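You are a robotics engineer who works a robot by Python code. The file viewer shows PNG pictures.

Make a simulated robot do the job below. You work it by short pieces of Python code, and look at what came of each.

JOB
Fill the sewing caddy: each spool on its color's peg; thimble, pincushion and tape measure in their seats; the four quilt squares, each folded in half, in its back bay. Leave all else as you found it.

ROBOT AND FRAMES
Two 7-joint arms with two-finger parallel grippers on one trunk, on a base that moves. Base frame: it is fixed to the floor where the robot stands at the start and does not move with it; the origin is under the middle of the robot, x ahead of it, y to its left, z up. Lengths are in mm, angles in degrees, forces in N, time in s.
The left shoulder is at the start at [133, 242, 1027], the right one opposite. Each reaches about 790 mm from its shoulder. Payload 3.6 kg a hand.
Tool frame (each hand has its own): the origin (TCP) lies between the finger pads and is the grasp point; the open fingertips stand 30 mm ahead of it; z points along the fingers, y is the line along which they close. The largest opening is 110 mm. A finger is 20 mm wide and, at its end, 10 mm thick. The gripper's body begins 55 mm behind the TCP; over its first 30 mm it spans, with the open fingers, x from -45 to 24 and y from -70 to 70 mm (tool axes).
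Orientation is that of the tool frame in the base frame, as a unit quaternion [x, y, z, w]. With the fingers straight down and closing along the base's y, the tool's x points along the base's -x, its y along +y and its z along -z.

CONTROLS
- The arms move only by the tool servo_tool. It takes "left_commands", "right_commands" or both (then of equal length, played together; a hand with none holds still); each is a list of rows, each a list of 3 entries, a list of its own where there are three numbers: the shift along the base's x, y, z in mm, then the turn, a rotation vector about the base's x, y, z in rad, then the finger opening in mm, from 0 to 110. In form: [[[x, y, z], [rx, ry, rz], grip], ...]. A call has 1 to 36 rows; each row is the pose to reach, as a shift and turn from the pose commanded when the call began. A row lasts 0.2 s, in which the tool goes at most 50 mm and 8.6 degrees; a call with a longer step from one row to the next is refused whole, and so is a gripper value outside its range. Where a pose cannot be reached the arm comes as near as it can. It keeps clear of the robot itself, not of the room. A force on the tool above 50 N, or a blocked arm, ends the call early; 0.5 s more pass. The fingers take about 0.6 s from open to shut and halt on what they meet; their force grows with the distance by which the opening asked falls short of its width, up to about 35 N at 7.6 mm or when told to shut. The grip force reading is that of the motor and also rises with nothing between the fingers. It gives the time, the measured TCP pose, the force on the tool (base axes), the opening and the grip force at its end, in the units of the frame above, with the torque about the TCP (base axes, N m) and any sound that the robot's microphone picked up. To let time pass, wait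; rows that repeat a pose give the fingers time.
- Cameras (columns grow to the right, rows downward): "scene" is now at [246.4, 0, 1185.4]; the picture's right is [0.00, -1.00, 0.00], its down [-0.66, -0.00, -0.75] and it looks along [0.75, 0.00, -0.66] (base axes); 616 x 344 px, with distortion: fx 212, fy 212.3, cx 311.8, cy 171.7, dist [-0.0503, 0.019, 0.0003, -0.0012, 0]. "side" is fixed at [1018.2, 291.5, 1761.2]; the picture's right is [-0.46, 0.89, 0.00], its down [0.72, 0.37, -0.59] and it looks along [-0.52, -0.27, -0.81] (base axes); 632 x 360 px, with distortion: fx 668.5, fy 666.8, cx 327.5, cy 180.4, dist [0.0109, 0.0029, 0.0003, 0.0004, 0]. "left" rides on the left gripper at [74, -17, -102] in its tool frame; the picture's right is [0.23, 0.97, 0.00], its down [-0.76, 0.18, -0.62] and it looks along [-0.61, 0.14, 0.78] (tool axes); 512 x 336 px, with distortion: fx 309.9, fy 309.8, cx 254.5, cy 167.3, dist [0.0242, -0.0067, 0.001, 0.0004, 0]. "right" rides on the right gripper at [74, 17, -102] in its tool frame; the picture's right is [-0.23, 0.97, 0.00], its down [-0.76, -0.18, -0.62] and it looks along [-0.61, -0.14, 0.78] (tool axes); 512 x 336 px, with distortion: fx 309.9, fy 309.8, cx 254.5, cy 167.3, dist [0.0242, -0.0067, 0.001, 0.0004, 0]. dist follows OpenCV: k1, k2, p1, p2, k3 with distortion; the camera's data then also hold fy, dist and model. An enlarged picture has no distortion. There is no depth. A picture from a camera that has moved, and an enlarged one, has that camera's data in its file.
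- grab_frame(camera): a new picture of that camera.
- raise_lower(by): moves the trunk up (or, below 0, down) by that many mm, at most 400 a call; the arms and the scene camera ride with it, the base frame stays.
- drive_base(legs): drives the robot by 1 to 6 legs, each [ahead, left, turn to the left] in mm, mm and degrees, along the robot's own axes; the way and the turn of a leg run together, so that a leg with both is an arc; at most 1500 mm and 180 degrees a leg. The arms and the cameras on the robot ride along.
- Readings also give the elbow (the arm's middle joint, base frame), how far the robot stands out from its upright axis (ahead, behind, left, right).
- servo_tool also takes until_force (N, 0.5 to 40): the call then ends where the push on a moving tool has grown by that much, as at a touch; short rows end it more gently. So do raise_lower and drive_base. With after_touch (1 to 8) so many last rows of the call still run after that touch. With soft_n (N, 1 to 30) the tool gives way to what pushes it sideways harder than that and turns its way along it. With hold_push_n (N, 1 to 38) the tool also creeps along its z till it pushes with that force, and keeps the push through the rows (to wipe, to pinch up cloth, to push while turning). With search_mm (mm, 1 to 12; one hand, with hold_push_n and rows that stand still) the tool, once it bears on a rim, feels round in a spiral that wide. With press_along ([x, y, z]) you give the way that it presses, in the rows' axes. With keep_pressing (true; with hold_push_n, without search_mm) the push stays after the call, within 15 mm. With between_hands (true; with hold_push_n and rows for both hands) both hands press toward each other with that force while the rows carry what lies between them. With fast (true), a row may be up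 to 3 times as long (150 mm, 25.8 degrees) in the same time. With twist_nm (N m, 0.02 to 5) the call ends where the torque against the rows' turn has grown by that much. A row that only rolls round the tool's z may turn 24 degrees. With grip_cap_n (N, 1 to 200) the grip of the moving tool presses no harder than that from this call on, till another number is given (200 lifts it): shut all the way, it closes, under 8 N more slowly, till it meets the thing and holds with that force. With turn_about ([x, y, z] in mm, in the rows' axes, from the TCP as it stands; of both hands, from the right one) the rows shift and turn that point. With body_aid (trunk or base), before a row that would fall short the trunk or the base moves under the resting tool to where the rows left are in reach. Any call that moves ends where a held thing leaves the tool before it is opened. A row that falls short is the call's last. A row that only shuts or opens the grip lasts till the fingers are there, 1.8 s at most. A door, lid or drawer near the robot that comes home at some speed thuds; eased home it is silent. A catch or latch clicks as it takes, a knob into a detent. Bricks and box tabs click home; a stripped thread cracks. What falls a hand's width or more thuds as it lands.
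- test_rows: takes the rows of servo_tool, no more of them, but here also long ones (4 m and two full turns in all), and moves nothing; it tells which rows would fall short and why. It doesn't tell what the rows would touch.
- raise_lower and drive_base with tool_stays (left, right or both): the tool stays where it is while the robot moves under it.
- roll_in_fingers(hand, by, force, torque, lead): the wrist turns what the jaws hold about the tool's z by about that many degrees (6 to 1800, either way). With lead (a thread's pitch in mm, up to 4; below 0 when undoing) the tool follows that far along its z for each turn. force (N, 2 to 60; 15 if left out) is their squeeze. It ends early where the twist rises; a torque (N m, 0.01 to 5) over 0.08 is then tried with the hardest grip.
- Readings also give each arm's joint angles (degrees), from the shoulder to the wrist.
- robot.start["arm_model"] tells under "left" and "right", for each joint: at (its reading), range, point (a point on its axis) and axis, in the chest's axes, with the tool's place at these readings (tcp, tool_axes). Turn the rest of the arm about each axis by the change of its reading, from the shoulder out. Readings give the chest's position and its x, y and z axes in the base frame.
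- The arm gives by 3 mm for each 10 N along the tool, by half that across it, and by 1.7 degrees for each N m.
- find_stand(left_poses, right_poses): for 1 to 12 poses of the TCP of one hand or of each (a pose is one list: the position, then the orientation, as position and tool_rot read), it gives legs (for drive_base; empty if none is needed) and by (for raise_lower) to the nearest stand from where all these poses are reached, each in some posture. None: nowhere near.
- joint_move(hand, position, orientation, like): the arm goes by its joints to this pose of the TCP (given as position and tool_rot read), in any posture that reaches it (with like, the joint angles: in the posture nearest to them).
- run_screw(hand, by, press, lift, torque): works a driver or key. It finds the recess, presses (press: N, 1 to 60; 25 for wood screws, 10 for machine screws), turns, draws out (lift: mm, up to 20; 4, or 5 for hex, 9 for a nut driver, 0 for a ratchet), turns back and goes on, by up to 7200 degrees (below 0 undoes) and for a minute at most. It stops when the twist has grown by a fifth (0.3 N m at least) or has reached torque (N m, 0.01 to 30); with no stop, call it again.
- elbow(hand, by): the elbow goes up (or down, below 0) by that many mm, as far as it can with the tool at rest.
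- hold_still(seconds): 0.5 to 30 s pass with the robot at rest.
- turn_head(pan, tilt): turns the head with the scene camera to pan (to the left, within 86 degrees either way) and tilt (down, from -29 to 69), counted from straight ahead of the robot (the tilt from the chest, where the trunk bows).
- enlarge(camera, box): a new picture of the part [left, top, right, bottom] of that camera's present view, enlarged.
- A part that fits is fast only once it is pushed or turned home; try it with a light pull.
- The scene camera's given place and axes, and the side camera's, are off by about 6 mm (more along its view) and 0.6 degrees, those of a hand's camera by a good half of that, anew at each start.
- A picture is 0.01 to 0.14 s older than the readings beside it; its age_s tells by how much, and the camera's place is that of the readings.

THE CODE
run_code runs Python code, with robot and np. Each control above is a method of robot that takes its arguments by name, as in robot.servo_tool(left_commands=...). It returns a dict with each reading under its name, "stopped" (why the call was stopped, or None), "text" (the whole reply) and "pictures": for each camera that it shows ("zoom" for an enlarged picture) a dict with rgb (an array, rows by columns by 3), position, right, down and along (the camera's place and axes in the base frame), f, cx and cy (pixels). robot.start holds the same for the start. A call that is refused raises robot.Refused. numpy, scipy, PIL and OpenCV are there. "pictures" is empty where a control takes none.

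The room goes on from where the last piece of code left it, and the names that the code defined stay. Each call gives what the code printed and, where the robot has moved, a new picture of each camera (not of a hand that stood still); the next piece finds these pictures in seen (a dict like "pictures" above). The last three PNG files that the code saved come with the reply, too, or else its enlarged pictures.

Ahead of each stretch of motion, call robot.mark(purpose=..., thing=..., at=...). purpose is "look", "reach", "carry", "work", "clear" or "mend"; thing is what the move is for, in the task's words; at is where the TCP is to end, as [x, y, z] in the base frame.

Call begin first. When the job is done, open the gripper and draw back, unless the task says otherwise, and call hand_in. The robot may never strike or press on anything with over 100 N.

Request:
begin()

```text
The code runs in /workdir/runs/start0.
t: 0.0
left_position: [433.2, 155.4, 999.3]
left_tool_rot: [0.002, 1.0, -0.002, 0.003]
left_force: [0.0, 0.0, 0.0]
left_moment: [0.0, 0.0, 0.0]
left_gripper_width: 110.1
left_grip_force: 0.1
left_joint angles: [140.7, 42.4, -94.3, 120.1, 156.7, -113.9, 114.9]
left_elbow: [346.0, 431.0, 1159.2]
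right_position: [395.8, -204.3, 1024.3]
right_tool_rot: [-0.002, 1.0, 0.002, -0.002]
right_force: [0.0, 0.0, 0.0]
right_moment: [0.0, 0.0, 0.0]
right_gripper_width: 110.1
right_grip_force: 0.1
right_joint angles: [132.8, 51.9, -77.0, 126.1, -107.3, 133.8, -149.3]
right_elbow: [325.8, -470.2, 1121.9]
trunk travel left (down, up): [-147.0, 616.0]
robot x, y, heading: [0.4, 1.4, -0.1]
stands out: [490.0, 270.0, 490.0, 540.0]
chest position: [114.7, -0.1, 1033.1]
chest axes: [[0.9482, 0.0, -0.3175], [0.0, 1.0, 0.0], [0.3175, 0.0, 0.9482]]
head pan, tilt: [0.0, 41.1]
at 0 s; pictures: scene, right, left, side
```

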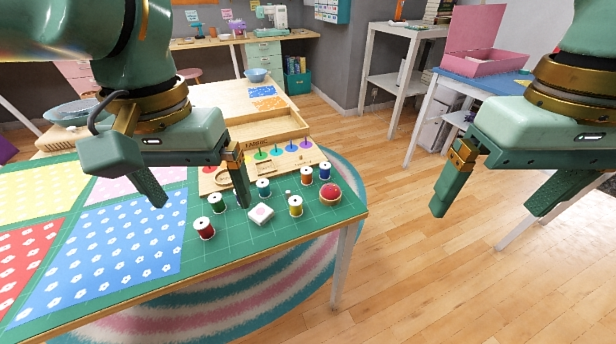

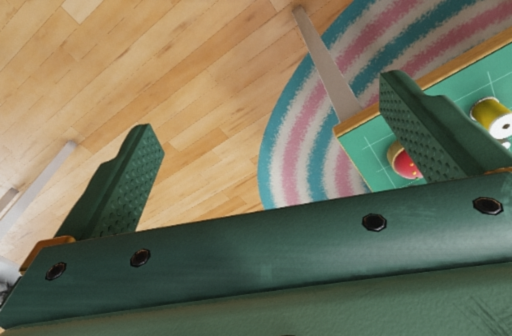

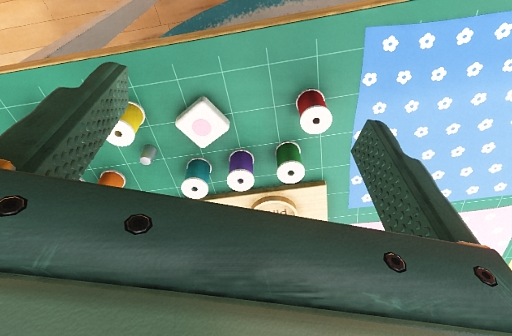

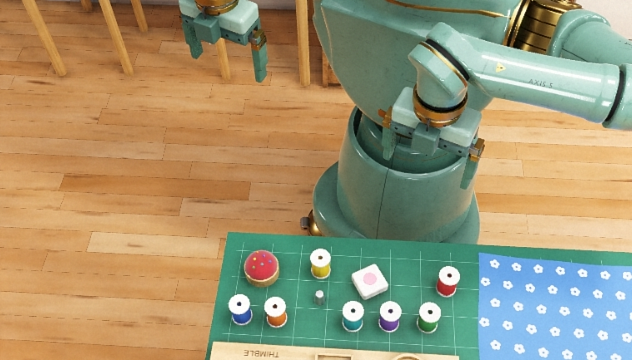

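```python
import numpy as np, cv2
from PIL import Image
print(robot.start.keys())
for k,v in robot.start['pictures'].items():
    print(k,{a:(b if a!='rgb' else b.shape) for a,b in v.items()})
print(robot.start['arm_model'])
r=robot.enlarge(camera='scene',box=[180,100,360,250])
z=r['pictures']['zoom']; print({a:(b if a!='rgb' else b.shape) for a,b in z.items()})
r=robot.enlarge(camera='scene',box=[0,130,220,344])
r=robot.enlarge(camera='side',box=[200,220,500,360])
```

```text
dict_keys(['stopped', 'text', 't', 'left_position', 'left_tool_rot', 'left_force', 'left_moment', 'left_gripper_width', 'left_grip_force', 'left_joint angles', 'left_elbow', 'right_position', 'right_tool_rot', 'right_force', 'right_moment', 'right_gripper_width', 'right_grip_force', 'right_joint angles', 'right_elbow', 'trunk travel left (down, up)', 'robot x, y, heading', 'stands out', 'chest position', 'chest axes', 'head pan, tilt', 'pictures', 'arm_model'])
scene {'position': array([ 246.4,    0. , 1185.4]), 'right': array([ 8.e-04, -1.e+00,  0.e+00]), 'down': array([-6.577e-01, -5.000e-04, -7.533e-01]), 'along': array([ 7.533e-01,  6.000e-04, -6.577e-01]), 'f': 212.0, 'cx': 311.8, 'cy': 171.7, 'fy': 212.3, 'dist': array([-0.0503,  0.019 ,  0.0003, -0.0012,  0.    ]), 'model': 'radial', 'age_s': 0.03, 'rgb': (344, 616, 3)}
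right {'position': array([ 321.3, -187. , 1126.3]), 'right': array([0.2235, 0.9747, 0.0027]), 'down': array([ 0.7643, -0.177 ,  0.6201]), 'along': array([ 0.6048, -0.1365, -0.7845]), 'f': 309.9, 'cx': 254.5, 'cy': 167.3, 'fy': 309.8, 'dist': array([ 0.0242, -0.0067,  0.001 ,  0.0004,  0.    ]), 'model': 'radial', 'age_s': 0.035, 'rgb': (336, 512, 3)}
left {'position': array([ 358.1,  139.4, 1101.7]), 'right': array([-0.2222,  0.975 , -0.0034]), 'down': array([0.7597, 0.1754, 0.6261]), 'along': array([ 0.611 ,  0.1366, -0.7797]), 'f': 309.9, 'cx': 254.5, 'cy': 167.3, 'fy': 309.8, 'dist': array([ 0.0242, -0.0067,  0.001 ,  0.0004,  0.    ]), 'model': 'radial', 'age_s': 0.048, 'rgb': (336, 512, 3)}
side {'position': array([1018.2,  291.5, 1761.2]), 'right': array([-0.4551,  0.8904,  0.    ]), 'down': array([ 0.7214,  0.3687, -0.5862]), 'along': array([-0.5219, -0.2668, -0.8102]), 'f': 668.5, 'cx': 327.5, 'cy': 180.4, 'fy': 666.8, 'dist': array([0.0109, 0.0029, 0.0003, 0.0004, 0.    ]), 'model': 'radial', 'age_s': 0.08, 'rgb': (360, 632, 3)}
{'left': {'at': [140.74, 42.42, -94.25, 120.12, 156.68, -113.93, 114.95], 'range': [[-66.0, 170.0], [-23.0, 147.0], [-147.0, 147.0], [2.0, 144.0], [-164.0, 164.0], [-164.0, 164.0], [-172.0, 172.0]], 'point': [[19.3, 173.7, 0.1], [19.3, 241.7, 0.1], [62.9, 304.9, 53.6], [179.0, 430.7, 192.4], [214.7, 347.1, 225.1], [250.6, 156.1, 249.2], [268.4, 155.9, 197.2]], 'axis': [[0.0, -1.0, 0.0], [-0.7747, 0.0, 0.6323], [-0.4668, -0.6746, -0.5719], [0.7409, 0.0547, -0.6694], [-0.1834, 0.9753, -0.1232], [-0.9024, 0.3709, 0.2195], [-0.3226, 0.0036, 0.9465]], 'slides': [False, False, False, False, False, False, False], 'tcp': [311.9, 155.4, 69.4], 'tool_axes': [[-0.9465, 0.005, -0.3226], [0.0059, 1.0, -0.0018], [0.3226, -0.0036, -0.9465]]}, 'right':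 {'at': [132.81, 51.92, -77.03, 126.07, -107.25, 133.83, -149.26], 'range': [[-66.0, 170.0], [-23.0, 147.0], [-147.0, 147.0], [2.0, 144.0], [-164.0, 164.0], [-164.0, 164.0], [-172.0, 172.0]], 'point': [[19.2, -173.7, 0.1], [19.2, -241.7, 0.1], [61.6, -315.4, 39.4], [172.3, -469.8, 151.0], [195.9, -390.5, 201.0], [208.6, -204.6, 261.3], [226.0, -204.5, 209.1]], 'axis': [[0.0, -1.0, 0.0], [0.6801, 0.0, -0.7331], [0.4521, -0.7872, 0.4195], [-0.7923, -0.1384, 0.5942], [0.0649, 0.9493, 0.3077], [-0.2657, 0.7439, -0.6133], [0.3152, 0.0026, -0.949]], 'slides': [False, False, False, False, False, False, False], 'tcp': [268.5, -204.1, 81.0], 'tool_axes': [[-0.949, -0.0039, -0.3152], [-0.0046, 1.0, 0.0012], [0.3152, 0.0026, -0.949]]}}
{'position': array([ 246.4,    0. , 1185.4]), 'right': array([ 8.e-04, -1.e+00,  0.e+00]), 'down': array([-6.577e-01, -5.000e-04, -7.533e-01]), 'along': array([ 7.533e-01,  6.000e-04, -6.577e-01]), 'f': 480.8, 'cx': 405.0, 'cy': 165.6, 'age_s': 0.03, 'rgb': (346, 616, 3)}
at 0 s; pictures: 002_zoom.png, 003_zoom.png, 004_zoom.png
```

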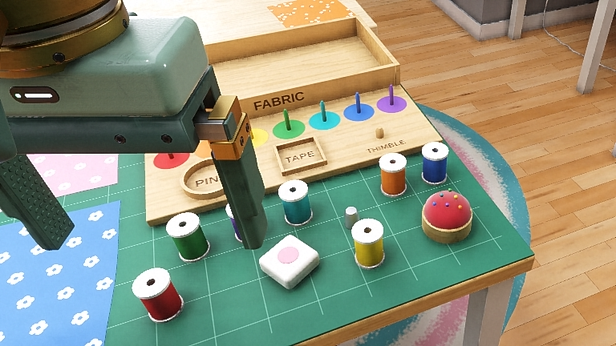

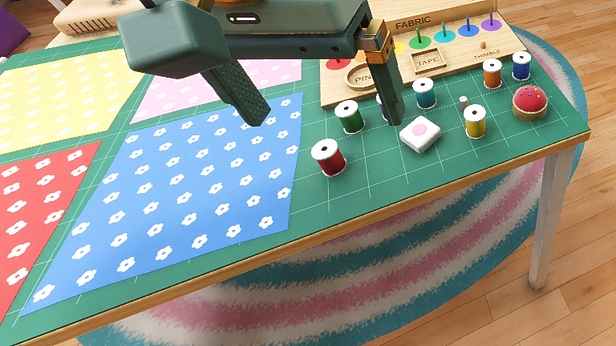

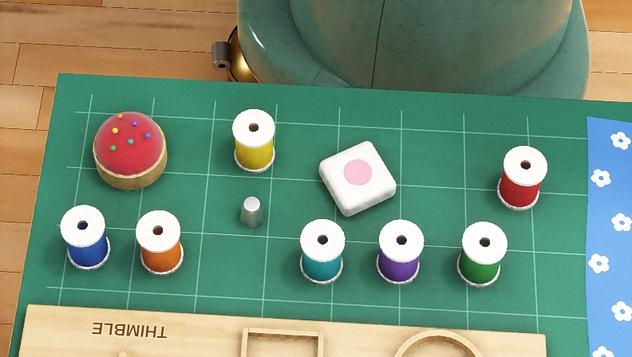

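```python
from scipy.spatial.transform import Rotation as Rot
from scipy.optimize import least_squares
def ray(cam,u,v):
    f=cam['f']; fy=cam.get('fy',f)
    if 'dist' in cam and cam['dist'] is not None:
        K=np.array([[f,0,cam['cx']],[0,fy,cam['cy']],[0,0,1.]])
        p=cv2.undistortPointsIter(np.array([[[u,v]]],float),K,np.array(cam['dist'],float),None,None,(cv2.TERM_CRITERIA_COUNT|cv2.TERM_CRITERIA_EPS,100,1e-9))[0,0]
    else: p=[(u-cam['cx'])/f,(v-cam['cy'])/fy]
    d=np.array(cam['along'])+p[0]*np.array(cam['right'])+p[1]*np.array(cam['down'])
    return np.array(cam['position'],float),d/np.linalg.norm(d)
def onz(cam,u,v,z):
    o,d=ray(cam,u,v); return o+d*(z-o[2])/d[2]
def proj(cam,P):
    P=np.atleast_2d(np.array(P,float))-cam['position']
    x=P@cam['right']; y=P@cam['down']; z=P@cam['along']
    x=x/z;y=y/z
    if 'dist' in cam and cam['dist'] is not None:
        k1,k2,p1,p2,k3=cam['dist']; r2=x*x+y*y; s=1+k1*r2+k2*r2*r2+k3*r2**3
        x,y=x*s+2*p1*x*y+p2*(r2+2*x*x), y*s+p1*(r2+2*y*y)+2*p2*x*y
    return np.stack([cam['f']*x+cam['cx'],cam.get('fy',cam['f'])*y+cam['cy']],-1)
def tri(*obs):
    A=np.zeros((3,3));b=np.zeros(3);R=[]
    for c,u,v in obs:
        o,d=ray(c,u,v);M=np.eye(3)-np.outer(d,d);A+=M;b+=M@o;R.append((o,M))
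    p=np.linalg.solve(A,b); return p,[round(float(np.linalg.norm(M@(p-o))),1) for o,M in R]
def zoom(cam,box,name=None,scale=2):
    z=robot.enlarge(camera=cam,box=box)['pictures']['zoom']
    if name: save(z['rgb'],name,scale)
    return z
def save(rgb,name,scale=1):
    im=Image.fromarray(np.asarray(rgb).astype(np.uint8))
    if scale!=1: im=im.resize((int(im.width*scale),int(im.height*scale)),Image.LANCZOS)
    im.save(name+'.png')
np.set_printoptions(precision=1,suppress=True,linewidth=160)
zA=zoom('scene',[235,125,345,187],'a')
zB=zoom('scene',[190,170,350,250],'b')
zC=zoom('side',[210,230,480,360],'c')
```

```text
at 0 s; pictures: a.png, b.png, c.png
```

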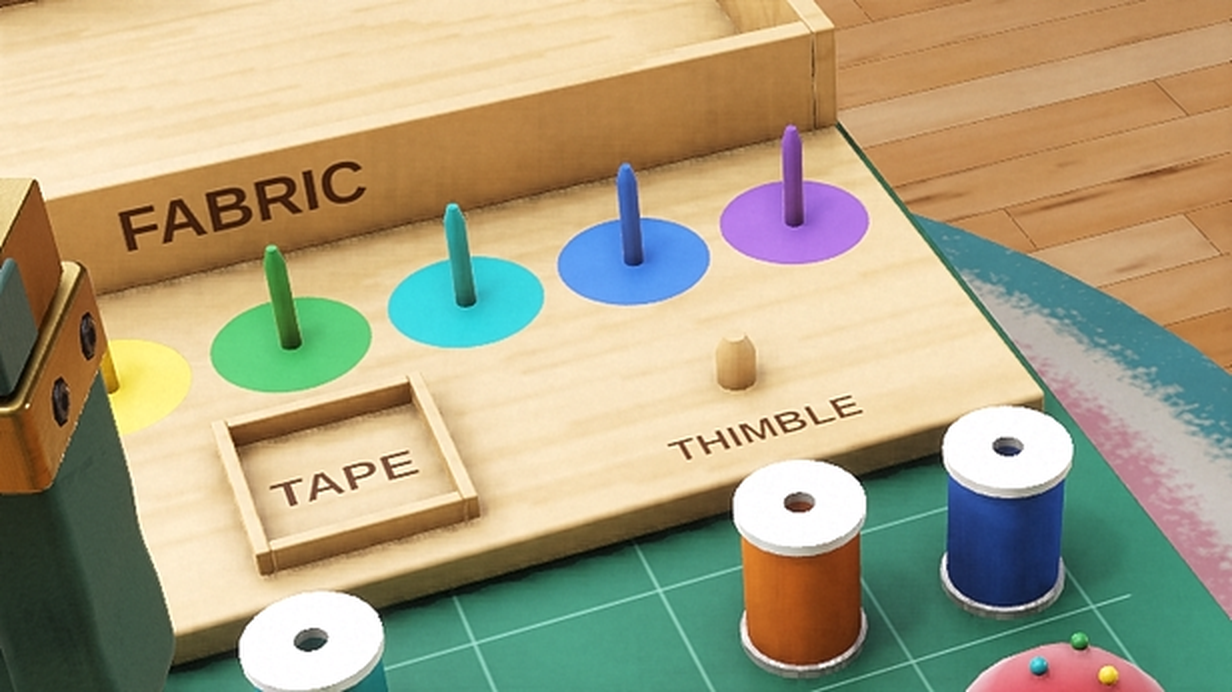

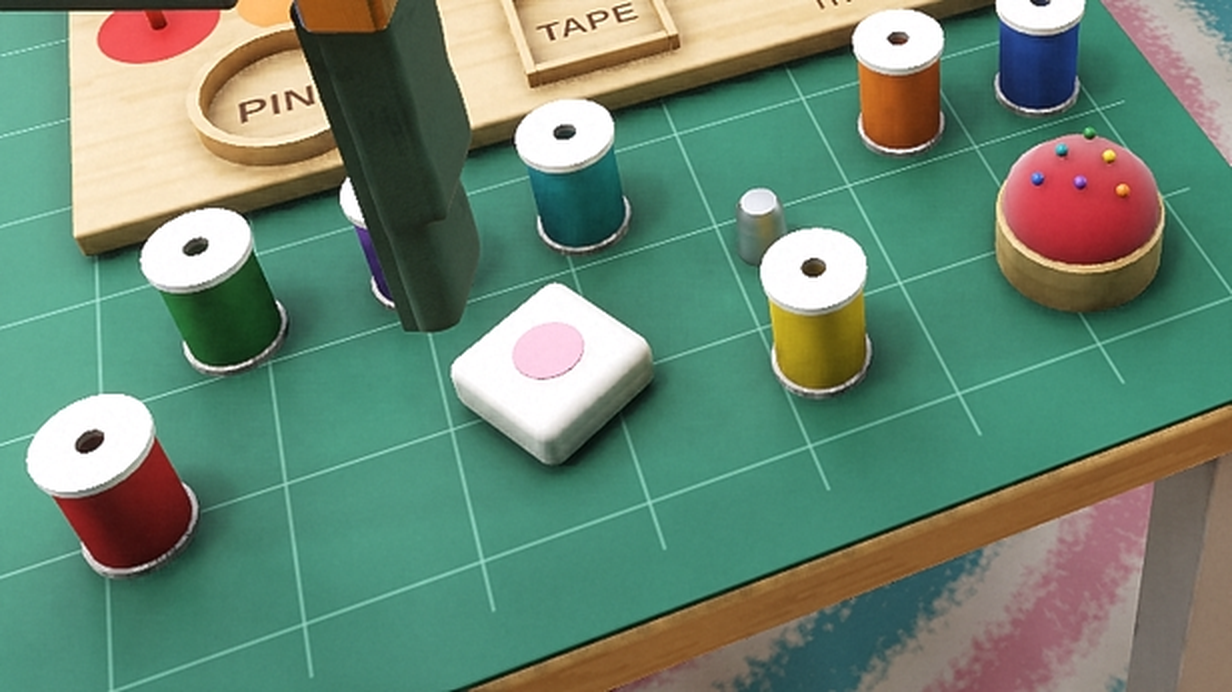

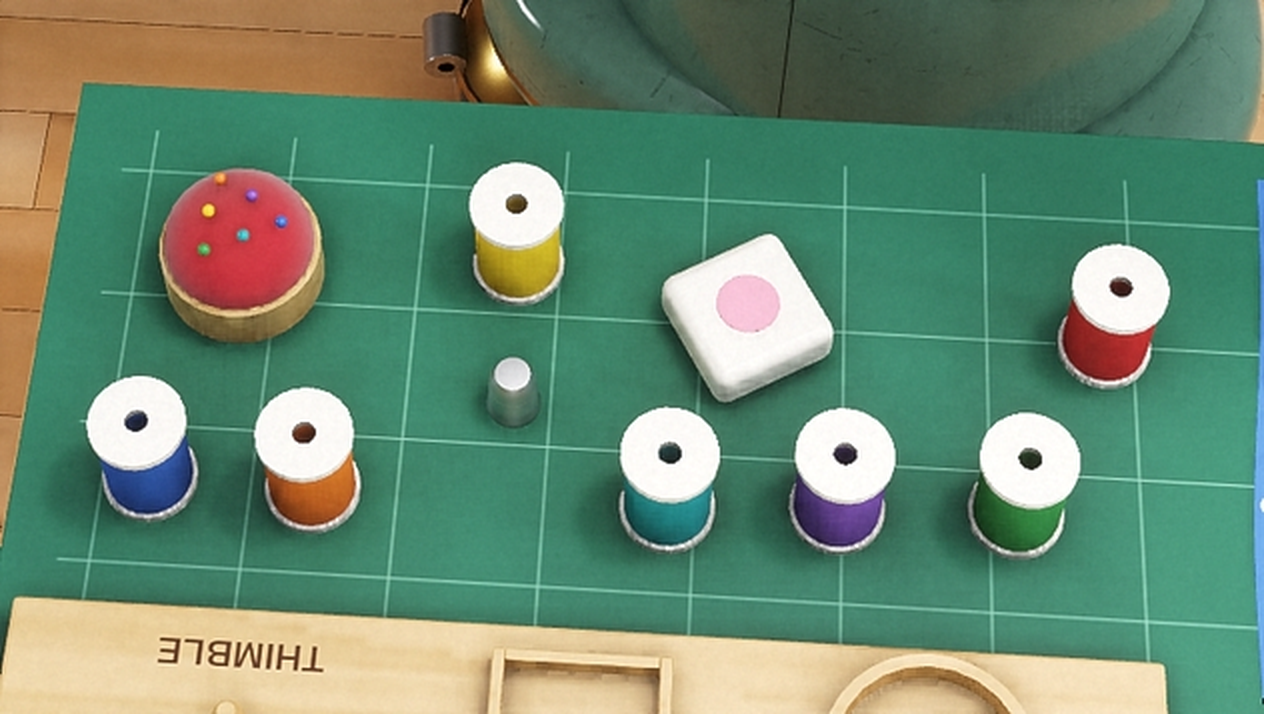

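```python
def h(c,u,v,s=2): return (c,(u+.5)/s-.5,(v+.5)/s-.5)
S0=robot.start['pictures']
pts={
'red':(h(zB,90,441),h(zC,1121,287),(S0['left'],316,120.5)),
'green':(h(zB,196,246),h(zC,1030,458),(S0['left'],291,173.5)),
'teal':(h(zB,565,131),h(zC,670,453),(S0['left'],195,188)),
'yellow':(h(zB,814,267),h(zC,516,203),(S0['left'],119,133)),
'orange':(h(zB,898,38),h(zC,304,432)),
'blue':(h(zA,1008,446),h(zC,136,420)),
'purple':(h(zC,845,454),(S0['left'],240,181)),
'tape':(h(zB,548,350),h(zC,748,303),(S0['left'],201.5,127)),
'thimble':(h(zB,758,202),h(zC,513,373)),
'pinG':(h(zB,1090,133),h(zC,204,250)),
'g1':(h(zB,1124,383),h(zC,157,131)),
'g2':(h(zB,981,435),h(zC,296,138)),
'g3':(h(zB,829,490),h(zC,432,145)),
'g4':(h(zB,665,549),h(zC,568,152)),
'g5':(h(zB,494,611),h(zC,708,159)),
'g6':(h(zB,312,677),h(zC,846,166)),
'cadL':(h(zB,78,238),h(zC,1164,664)),
'cadR':(h(zA,1043,397),h(zC,15,598)),
}
P0={}
for k,o in pts.items():
    p,e=tri(*o); P0[k]=p; print(k,p,e, tri(*o[:2])[0])
z1=zoom('scene',[150,60,350,180],'a')
z2=zoom('scene',[0,100,240,344],'b')
z3=zoom('left',[70,50,370,220],'c')
```

```text
red [497.8 232.2 828.9] [7.0, 5.9, 1.9] [497.  231.5 827.8]
green [568.3 228.3 828.9] [6.7, 5.7, 2.7] [567.1 227.7 826.8]
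teal [617.4 124.9 828.1] [4.5, 4.4, 1.5] [616.7 124.7 826.8]
yellow [558.2  40.1 829.1] [3.1, 2.8, 0.7] [557.9  39.8 828.8]
orange [663.   17.2 826.8] [2.7, 2.7] [663.   17.2 826.8]
blue [683.9 -33.  826.9] [2.2, 2.2] [683.9 -33.  826.9]
purple [592.6 177.3 831.8] [2.5, 2.5] [592.6 177.3 831.8]
tape [546.2 120.8 805.9] [4.5, 4.3, 1.0] [545.7 120.6 805.2]
thimble [605.1  62.4 806.4] [3.4, 3.4] [605.1  62.4 806.4]
pinG [619.1 -46.1 824.3] [2.1, 2.1] [619.1 -46.1 824.3]
g1 [564.1 -77.9 778.9] [21.3, 21.3] [564.1 -77.9 778.9]
g2 [542.9 -32.  781. ] [20.9, 20.9] [542.9 -32.  781. ]
g3 [522.2  13.  783. ] [20.8, 20.8] [522.2  13.  783. ]
g4 [501.6  57.8 785.3] [20.9, 20.9] [501.6  57.8 785.3]
g5 [481.1 102.2 787.4] [19.6, 19.6] [481.1 102.2 787.4]
g6 [461.  145.8 789.2] [18.5, 18.5] [461.  145.8 789.2]
cadL [599.3 289.3 794.5] [7.6, 7.6] [599.3 289.3 794.5]
cadR [744.  -46.3 794.6] [2.4, 2.4] [744.  -46.3 794.6]
at 0 s; pictures: a.png, b.png, c.png
```

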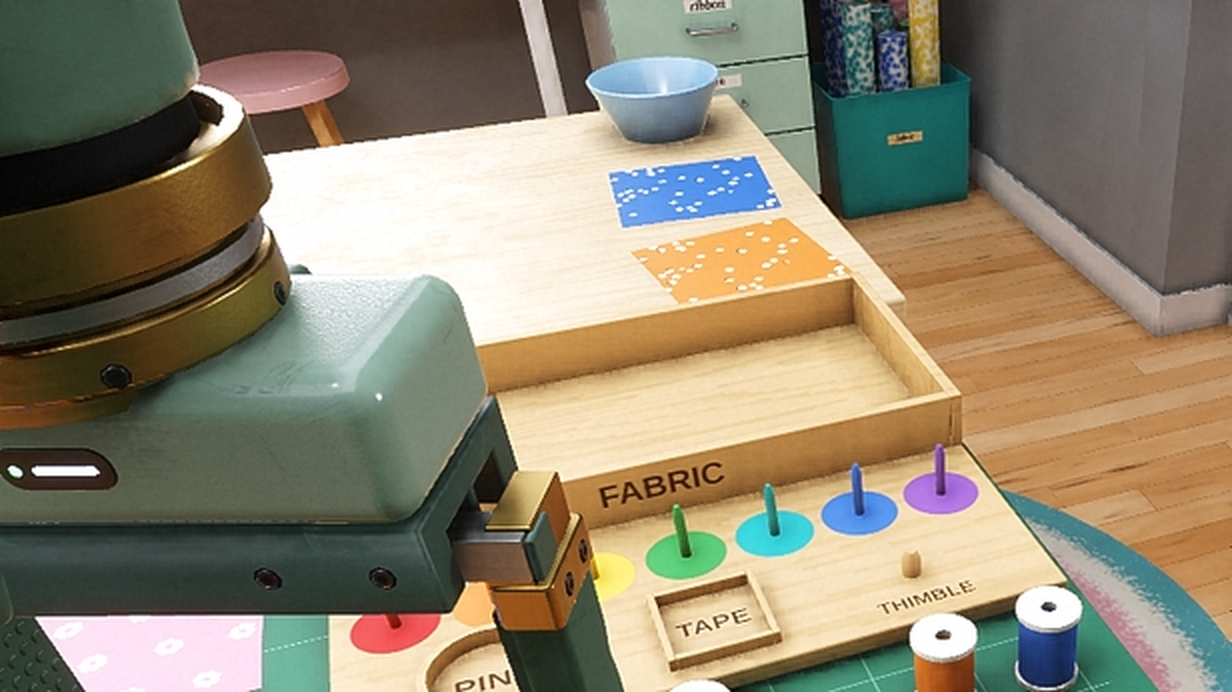

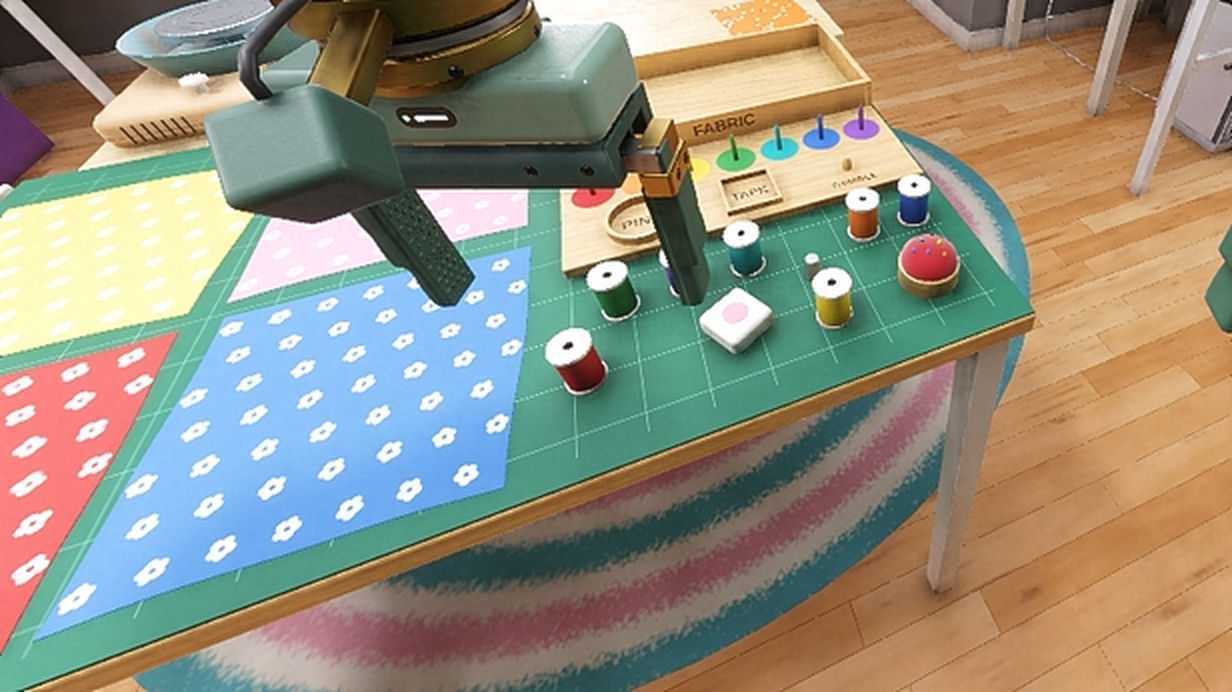

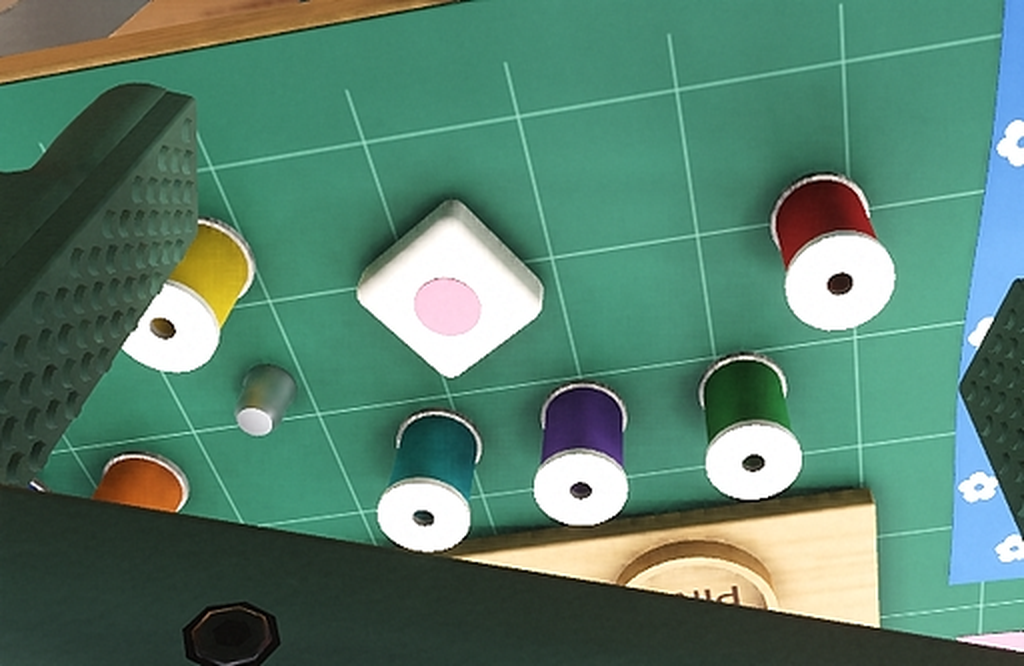

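```python
obs={
'red':[('scene',)+h(zB,90,441),('side',)+h(zC,1121,287),('left',)+h(z3,840,283)],
'green':[('scene',)+h(zB,196,246),('side',)+h(zC,1030,458),('left',)+h(z3,753,462)],
'teal':[('scene',)+h(zB,565,131),('side',)+h(zC,670,453),('left',)+h(z3,424,517)],
'yellow':[('scene',)+h(zB,814,267),('side',)+h(zC,516,203),('left',)+h(z3,163,327)],
'orange':[('scene',)+h(zB,898,38),('side',)+h(zC,304,432)],
'blue':[('scene',)+h(zA,1008,446),('side',)+h(zC,136,420)],
'purple':[('side',)+h(zC,845,454),('left',)+h(z3,581,490)],
'tape':[('scene',)+h(zB,548,350),('side',)+h(zC,748,303),('left',)+h(z3,448,306)],
'thimble':[('scene',)+h(zB,758,202),('side',)+h(zC,513,373),('left',)+h(z3,254,421)],
'pinG':[('scene',)+h(zB,1090,133),('side',)+h(zC,204,250)],
'g2':[('scene',)+h(zB,1124,383),('side',)+h(zC,296,138)],
'g3':[('scene',)+h(zB,981,435),('side',)+h(zC,432,145)],
'g4':[('scene',)+h(zB,829,490),('side',)+h(zC,568,152)],
'g5':[('scene',)+h(zB,665,549),('side',)+h(zC,708,159),('left',)+h(z3,347,90)],
'g6':[('scene',)+h(zB,494,611),('side',)+h(zC,846,166),('left',)+h(z3,506,63)],
'g7':[('scene',)+h(zB,312,677),('side',)+h(zC,983,174),('left',)+h(z3,669,35)],
'cadL':[('scene',)+h(zB,78,238),('side',)+h(zC,1164,664),('left',)+h(z3,874,503)],
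'cadR':[('scene',)+h(zA,1043,397),('side',)+h(zC,15,598)],
}
for k,o in obs.items(): print(k,*tri(*[x[1:] for x in o]))
```

```text
red [497.7 232.2 828.9] [7.0, 5.9, 1.9]
green [568.1 228.  828.5] [6.4, 5.8, 2.1]
teal [617.6 124.8 828.6] [4.5, 4.6, 1.9]
yellow [558.2  39.9 829.4] [2.9, 3.1, 0.7]
orange [663.   17.2 826.8] [2.7, 2.7]
blue [683.9 -33.  826.9] [2.2, 2.2]
purple [592.5 177.5 831.6] [2.3, 2.3]
tape [546.3 120.9 805.9] [4.6, 4.3, 1.1]
thimble [605.7  62.1 808. ] [3.2, 4.0, 1.8]
pinG [619.1 -46.1 824.3] [2.1, 2.1]
g2 [548.8 -53.7 786.4] [2.3, 2.3]
g3 [529.5  -9.2 786.6] [2.8, 2.8]
g4 [510.3  35.2 786.8] [3.3, 3.3]
g5 [491.   81.  786.9] [4.5, 3.8, 0.8]
g6 [472.1 125.7 787.1] [5.6, 4.5, 1.4]
g7 [453.4 170.3 786.8] [6.3, 5.1, 1.7]
cadL [600.7 289.3 797. ] [8.0, 7.6, 2.8]
cadR [744.  -46.3 794.6] [2.4, 2.4]
at 0 s; pictures: none, as the robot has not moved
```

```python
th=np.radians(23.1)
A=np.array([np.cos(th),np.sin(th),0]);B=np.array([-np.sin(th),np.cos(th),0]);Z=np.array([0,0,1.])
def T(p): p=np.array(p,float); return np.stack([p@A,p@B,p[...,2]],-1)
def W(a,b,z): return a*A+b*B+z*Z
for n,(u,v),z in [('blue fl',(33,641),786),('blue fr',(503,487),786),('blue br',(531,246),786),('blue bl',(224,316),786),('red br',(179,331),786),('pink fl',(227,303),786),('pink fr',(528,225),786),('yel bl',(4,210),786),('yel br',(216,171),786),('edge R',(1033,311),786),('edge L',(60,682),786),('leg',(940,592),0)]:
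    print(n,T(onz(*h(z2,u,v),z)))
for n,(u,v),z in [('pegP',(794,222),796),('pegB',(633,261),796),('pegT',(466,302),796),('pegG',(291,344),796),('thimble',(737,380),796),('bay fr bot',(836,125),796)]:
    print(n,T(onz(*h(zA,u,v),z)))
for n,(u,v),z in [('pegR',(395,626),796),('bay fr bot',(962,444),796),('bay fr top',(962,395),836),('bay br top',(866,274),836),('bay br bot in',(853,323),796)]:
    print(n,T(onz(*h(z1,u,v),z)))
zs=zoom('side',[280,0,632,260],'a')
```

```text
blue fl [490.8 304.5 786. ]
blue fr [481.3  67.  786. ]
blue br [721.6  54.1 786. ]
blue bl [732.3 292.9 786. ]
red br [727.5 321.4 786. ]
pink fl [748.8 295.9 786. ]
pink fr [755.   57.5 786. ]
yel bl [990.1 552.4 786. ]
yel br [986.4 377.9 786. ]
edge R [ 467.1 -343.6  786. ]
edge L [460.8 280.2 786. ]
leg [ 483.4 -324.1    0. ]
pegP [ 768.4 -306.   796. ]
pegB [ 768.  -255.9  796. ]
pegT [ 767.3 -206.1  796. ]
pegG [ 767.1 -156.3  796. ]
thimble [ 703.9 -263.6  796. ]
bay fr bot [ 813.3 -338.1  796. ]
pegR [766.1  -7.2 796. ]
bay fr bot [ 814.2 -338.5  796. ]
bay fr top [ 804.  -334.5  836. ]
bay br top [ 985.5 -337.9  836. ]
bay br bot in [ 996.9 -329.5  796. ]
at 0 s; pictures: a.png
```

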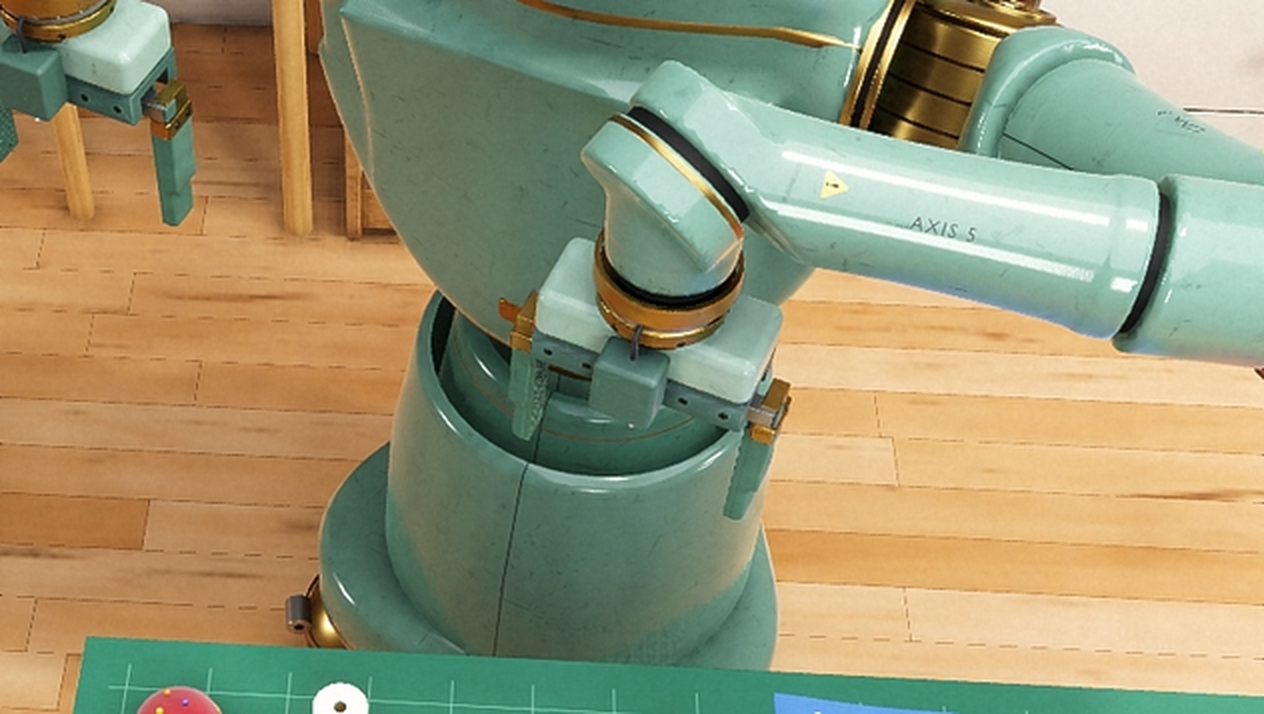

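```python
def ony(c,u,v,y):
    o,d=ray(c,u,v); return o+d*(y-o[1])/d[1]
for uv in [(528,463),(497,650),(540,430),(500,330),(450,230),(420,130)]:
    print(uv,ony(*h(zs,*uv),0))
def Rdown(yaw=0,pitch=0,roll=0):
    # tool down; yaw about z (deg), pitch>0 leans fingertips forward, roll>0 leans fingertips to left
    R0=Rot.from_quat([0,1,0,0])
    return Rot.from_euler('z',yaw,degrees=True)*Rot.from_euler('y',-pitch,degrees=True)*Rot.from_euler('x',roll,degrees=True)*R0
def pose(p,R): return list(map(float,p))+list(map(float,R.as_quat()))
Rt=Rdown(23.1)
L=[pose(W(549,18,830),Rt),pose(W(767,-7,880),Rt),pose(W(767,-156,880),Rt),pose(W(767,-306,880),Rt),pose(W(549,-100,830),Rt)]
Rr=[pose(W(530,-182,830),Rt),pose(W(615,-298,830),Rt),pose(W(767,-306,880),Rt),pose(W(767,-56,880),Rt)]
print(robot.find_stand(left_poses=L,right_poses=Rr)['text'])
L=[pose(W(900,-40,830),Rt),pose(W(980,-40,960),Rt)]
Rr=[pose(W(900,-270,830),Rt),pose(W(980,-270,960),Rt)]
print(robot.find_stand(left_poses=L,right_poses=Rr)['text'])
for k,o in obs.items(): print(k,T(tri(*[x[1:] for x in o])[0]))
```

```text
(528, 463) [143.4   0.  548. ]
(497, 650) [166.7   0.  284.2]
(540, 430) [122.9   0.  569. ]
(500, 330) [238.2   0.  811.7]
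(450, 230) [334.9   0.  997.5]
(420, 130) [ 381.1    0.  1112.4]
legs: None
by: None
legs: [[900.0, -225.0, 0.0], [0.0, 0.0, 60.0]]
by: 0.0
red [548.9  18.3 828.9]
green [612.  -13.1 828.5]
teal [ 617.  -127.5  828.6]
yellow [ 529.1 -182.3  829.4]
orange [ 616.6 -244.2  826.8]
blue [ 616.1 -298.7  826.9]
purple [614.6 -69.2 831.6]
tape [ 549.9 -103.1  805.9]
thimble [ 581.5 -180.5  808. ]
pinG [ 551.4 -285.3  824.3]
g2 [ 483.7 -264.7  786.4]
g3 [ 483.4 -216.2  786.6]
g4 [ 483.2 -167.8  786.8]
g5 [ 483.4 -118.1  786.9]
g6 [483.5 -69.5 787.1]
g7 [483.9 -21.3 786.8]
cadL [666.   30.5 797. ]
cadR [ 666.2 -334.5  794.6]
at 0 s; pictures: scene, side
```

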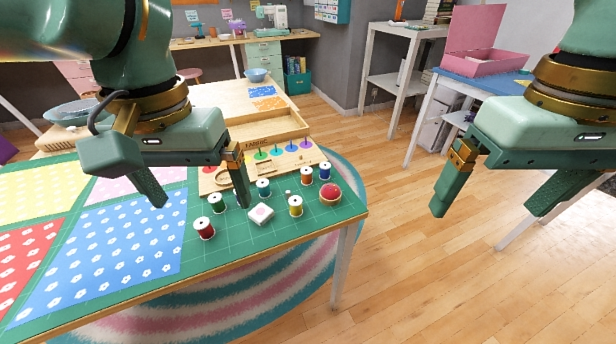

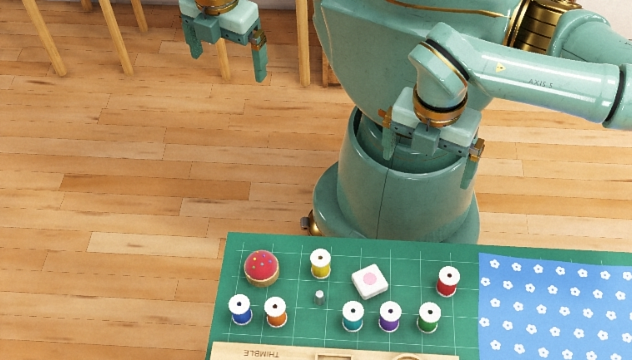

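```python
AM=robot.start['arm_model']
def fk(hand,q):
    m=AM[hand]; R=np.eye(3); t=np.zeros(3); el=None
    for i in range(7):
        ax=np.array(m['axis'][i]);ax=ax/np.linalg.norm(ax); p=np.array(m['point'][i])
        Ri=Rot.from_rotvec(ax*np.radians(q[i]-m['at'][i])).as_matrix()
        if i==3: el=R@p+t
        t=R@(p-Ri@p)+t; R=R@Ri
    return R@np.array(m['tcp'])+t, R@np.array(m['tool_axes']).T, el
C0p=np.array(robot.start['chest position']); C0R=np.array(robot.start['chest axes']).T
def ik(hand,p,R,q0,Cp=C0p,CR=C0R,w=0.02):
    pc=CR.T@(np.array(p,float)-Cp); Rc=CR.T@R.as_matrix(); rg=np.array(AM[hand]['range']); q0=np.clip(np.array(q0,float),rg[:,0]+1.1,rg[:,1]-1.1)
    def f(q):
        a,b,_=fk(hand,q); return np.r_[a-pc,200*Rot.from_matrix(b@Rc.T).as_rotvec(),w*(q-q0)]
    s=least_squares(f,q0,bounds=(rg[:,0]+1,rg[:,1]-1))
    return s.x,np.linalg.norm(s.fun[:6]),CR@fk(hand,s.x)[2]+Cp
for hand in ['left','right']:
    q0=AM[hand]['at']; print(hand, C0R@fk(hand,q0)[0]+C0p)
    for sgn in (1,-1):
        q=q0
        for yaw in range(0,136,15):
            q,e,el=ik(hand,[430,(100 if hand=='left' else -100),880],Rdown(sgn*yaw),q)
            if yaw%45==0: print(sgn*yaw,q,round(e,1),el)
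```

```text
left [432.5 155.3 999.9]
0 [ 123.3   33.   -97.   124.5  132.3 -101.2  121.5] 0.0 [ 402.2  387.  1094.7]
45 [ 131.2   31.6 -105.4  124.5  131.7  -91.8  160.9] 0.0 [ 394.6  381.3 1128.2]
90 [ 163.1   11.9 -140.2  124.5  146.3  -50.3  171. ] 0.0 [ 330.2  287.9 1266.2]
135 [ 163.4   13.7 -146.   122.7  163.   -39.4  171. ] 86.5 [ 329.3  299.7 1264.4]
0 [ 123.3   33.   -97.   124.5  132.3 -101.2  121.5] 0.0 [ 402.2  387.  1094.7]
-45 [ 115.4   33.3  -88.6  124.5  133.7 -110.9   82.3] 0.0 [ 407.8  388.4 1061.2]
-90 [ 107.4   32.6  -80.2  124.5  136.3 -121.5   43.9] 0.0 [ 411.4  385.6 1026.9]
-135 [  99.5   30.9  -71.7  124.5  140.8 -133.7    7. ] 0.0 [412.9 378.2 992.2]
right [ 395.  -204.2 1024.7]
0 [ 110.4   33.   -83.3  124.4 -123.7  117.4 -127.6] 0.0 [ 410.3 -387.3 1039.8]
45 [ 115.2   33.2  -88.4  124.4 -118.5  111.1 -169.7] 0.0 [ 407.9 -388.5 1060.3]
90 [ 165.1    9.5 -140.6  137.5  -90.    35.5 -171. ] 57.0 [ 322.7 -275.  1274.3]
135 [ 169.    -1.6 -146.   142.3 -122.9   19.7 -171. ] 86.4 [ 307.2 -216.7 1286.4]
0 [ 110.4   33.   -83.3  124.4 -123.7  117.4 -127.6] 0.0 [ 410.3 -387.3 1039.8]
-45 [ 104.8   32.2  -77.4  124.5 -130.5  125.2  -86.7] 0.0 [ 412.1 -383.8 1015.7]
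-90 [  99.    30.8  -71.2  124.5 -139.1  134.7  -47.6] 0.0 [ 412.9 -377.6  989.7]
-135 [  93.3   28.8  -65.1  124.5 -149.9  145.8  -10.9] 0.0 [ 412.4 -368.8  964. ]
at 0 s; pictures: none, as the robot has not moved
```

```python
last=dict(robot.start)
def upd(r):
    global last
    last={**last,**r}; return r
def drive_to(a,b,hd=23.1,**kw):
    x,y,hh=last['robot x, y, heading']; t=W(a,b,0)[:2]-[x,y]
    c,s=np.cos(np.radians(hh)),np.sin(np.radians(hh)); d=np.array([c*t[0]+s*t[1],-s*t[0]+c*t[1]])
    dt=np.radians(hd-hh)
    if abs(dt)>1e-4:
        V=np.array([[np.sin(dt),-(1-np.cos(dt))],[1-np.cos(dt),np.sin(dt)]])/dt; d=np.linalg.solve(V,d)
    return upd(robot.drive_base(legs=[[float(d[0]),float(d[1]),float(np.degrees(dt))]],**kw))
robot.mark(purpose='reach',thing='spools',at=list(map(float,W(586,-224,1024))))
r=drive_to(190,-20); print(r['text'])
```

```text
t: 3.5
left_position: [519.4, 369.3, 999.7]
left_tool_rot: [-0.199, 0.98, -0.001, 0.002]
left_force: [-0.2, -0.2, 0.0]
left_moment: [0.03, -0.02, 0.01]
left_gripper_width: 110.1
left_grip_force: 0.0
left_joint angles: [140.8, 42.4, -94.3, 120.1, 156.7, -113.9, 114.9]
left_elbow: [330.0, 588.2, 1159.0]
right_position: [627.7, 24.2, 1024.4]
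right_tool_rot: [-0.204, 0.979, 0.001, -0.002]
right_force: [-0.2, 0.0, 0.1]
right_moment: [0.01, -0.02, 0.02]
right_gripper_width: 110.1
right_grip_force: 0.2
right_joint angles: [132.8, 52.0, -77.0, 126.1, -107.2, 133.9, -149.3]
right_elbow: [668.9, -247.1, 1122.0]
trunk travel left (down, up): [-147.0, 616.0]
robot x, y, heading: [184.1, 53.0, 23.1]
stands out: [490.0, 330.0, 490.0, 540.0]
chest position: [288.6, 100.9, 1033.1]
chest axes: [[0.8709, 0.3753, -0.3173], [-0.3957, 0.9184, 0.0], [0.2914, 0.1255, 0.9483]]
head pan, tilt: [0.0, 41.1]
at 3 s; pictures: scene, right, left, side
```

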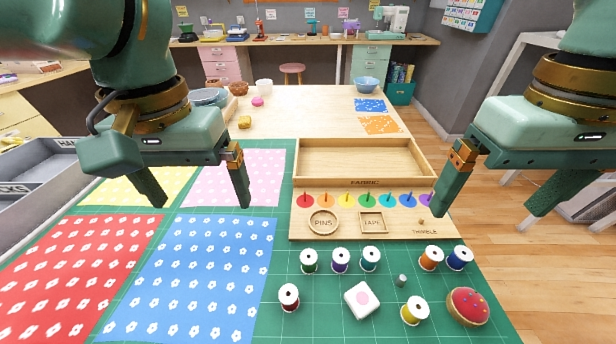

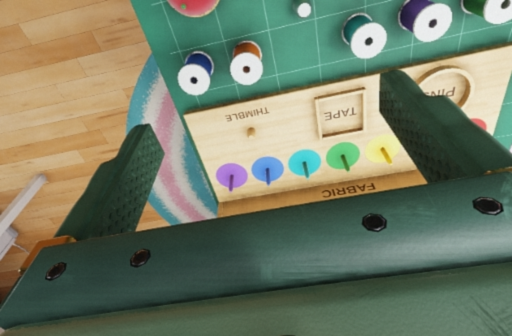

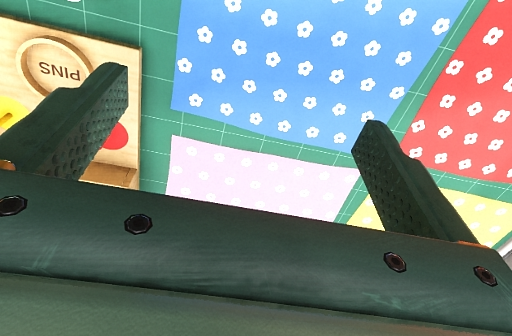

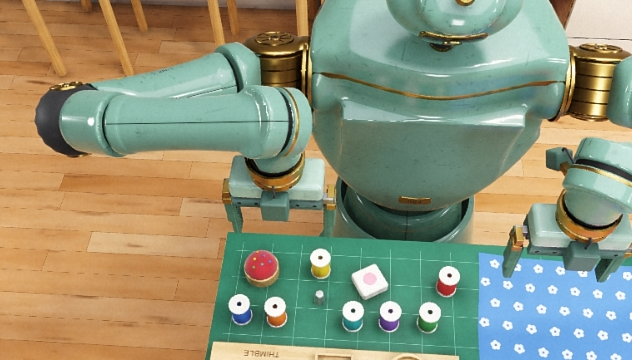

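```python
S1=dict(seen); R1=dict(last)
y1=zoom('scene',[280,165,470,245],'a')
y2=zoom('scene',[270,232,500,344],'b')
y3=zoom('right',[160,0,512,220],'c')
```

```text
at 3 s; pictures: a.png, b.png, c.png
```

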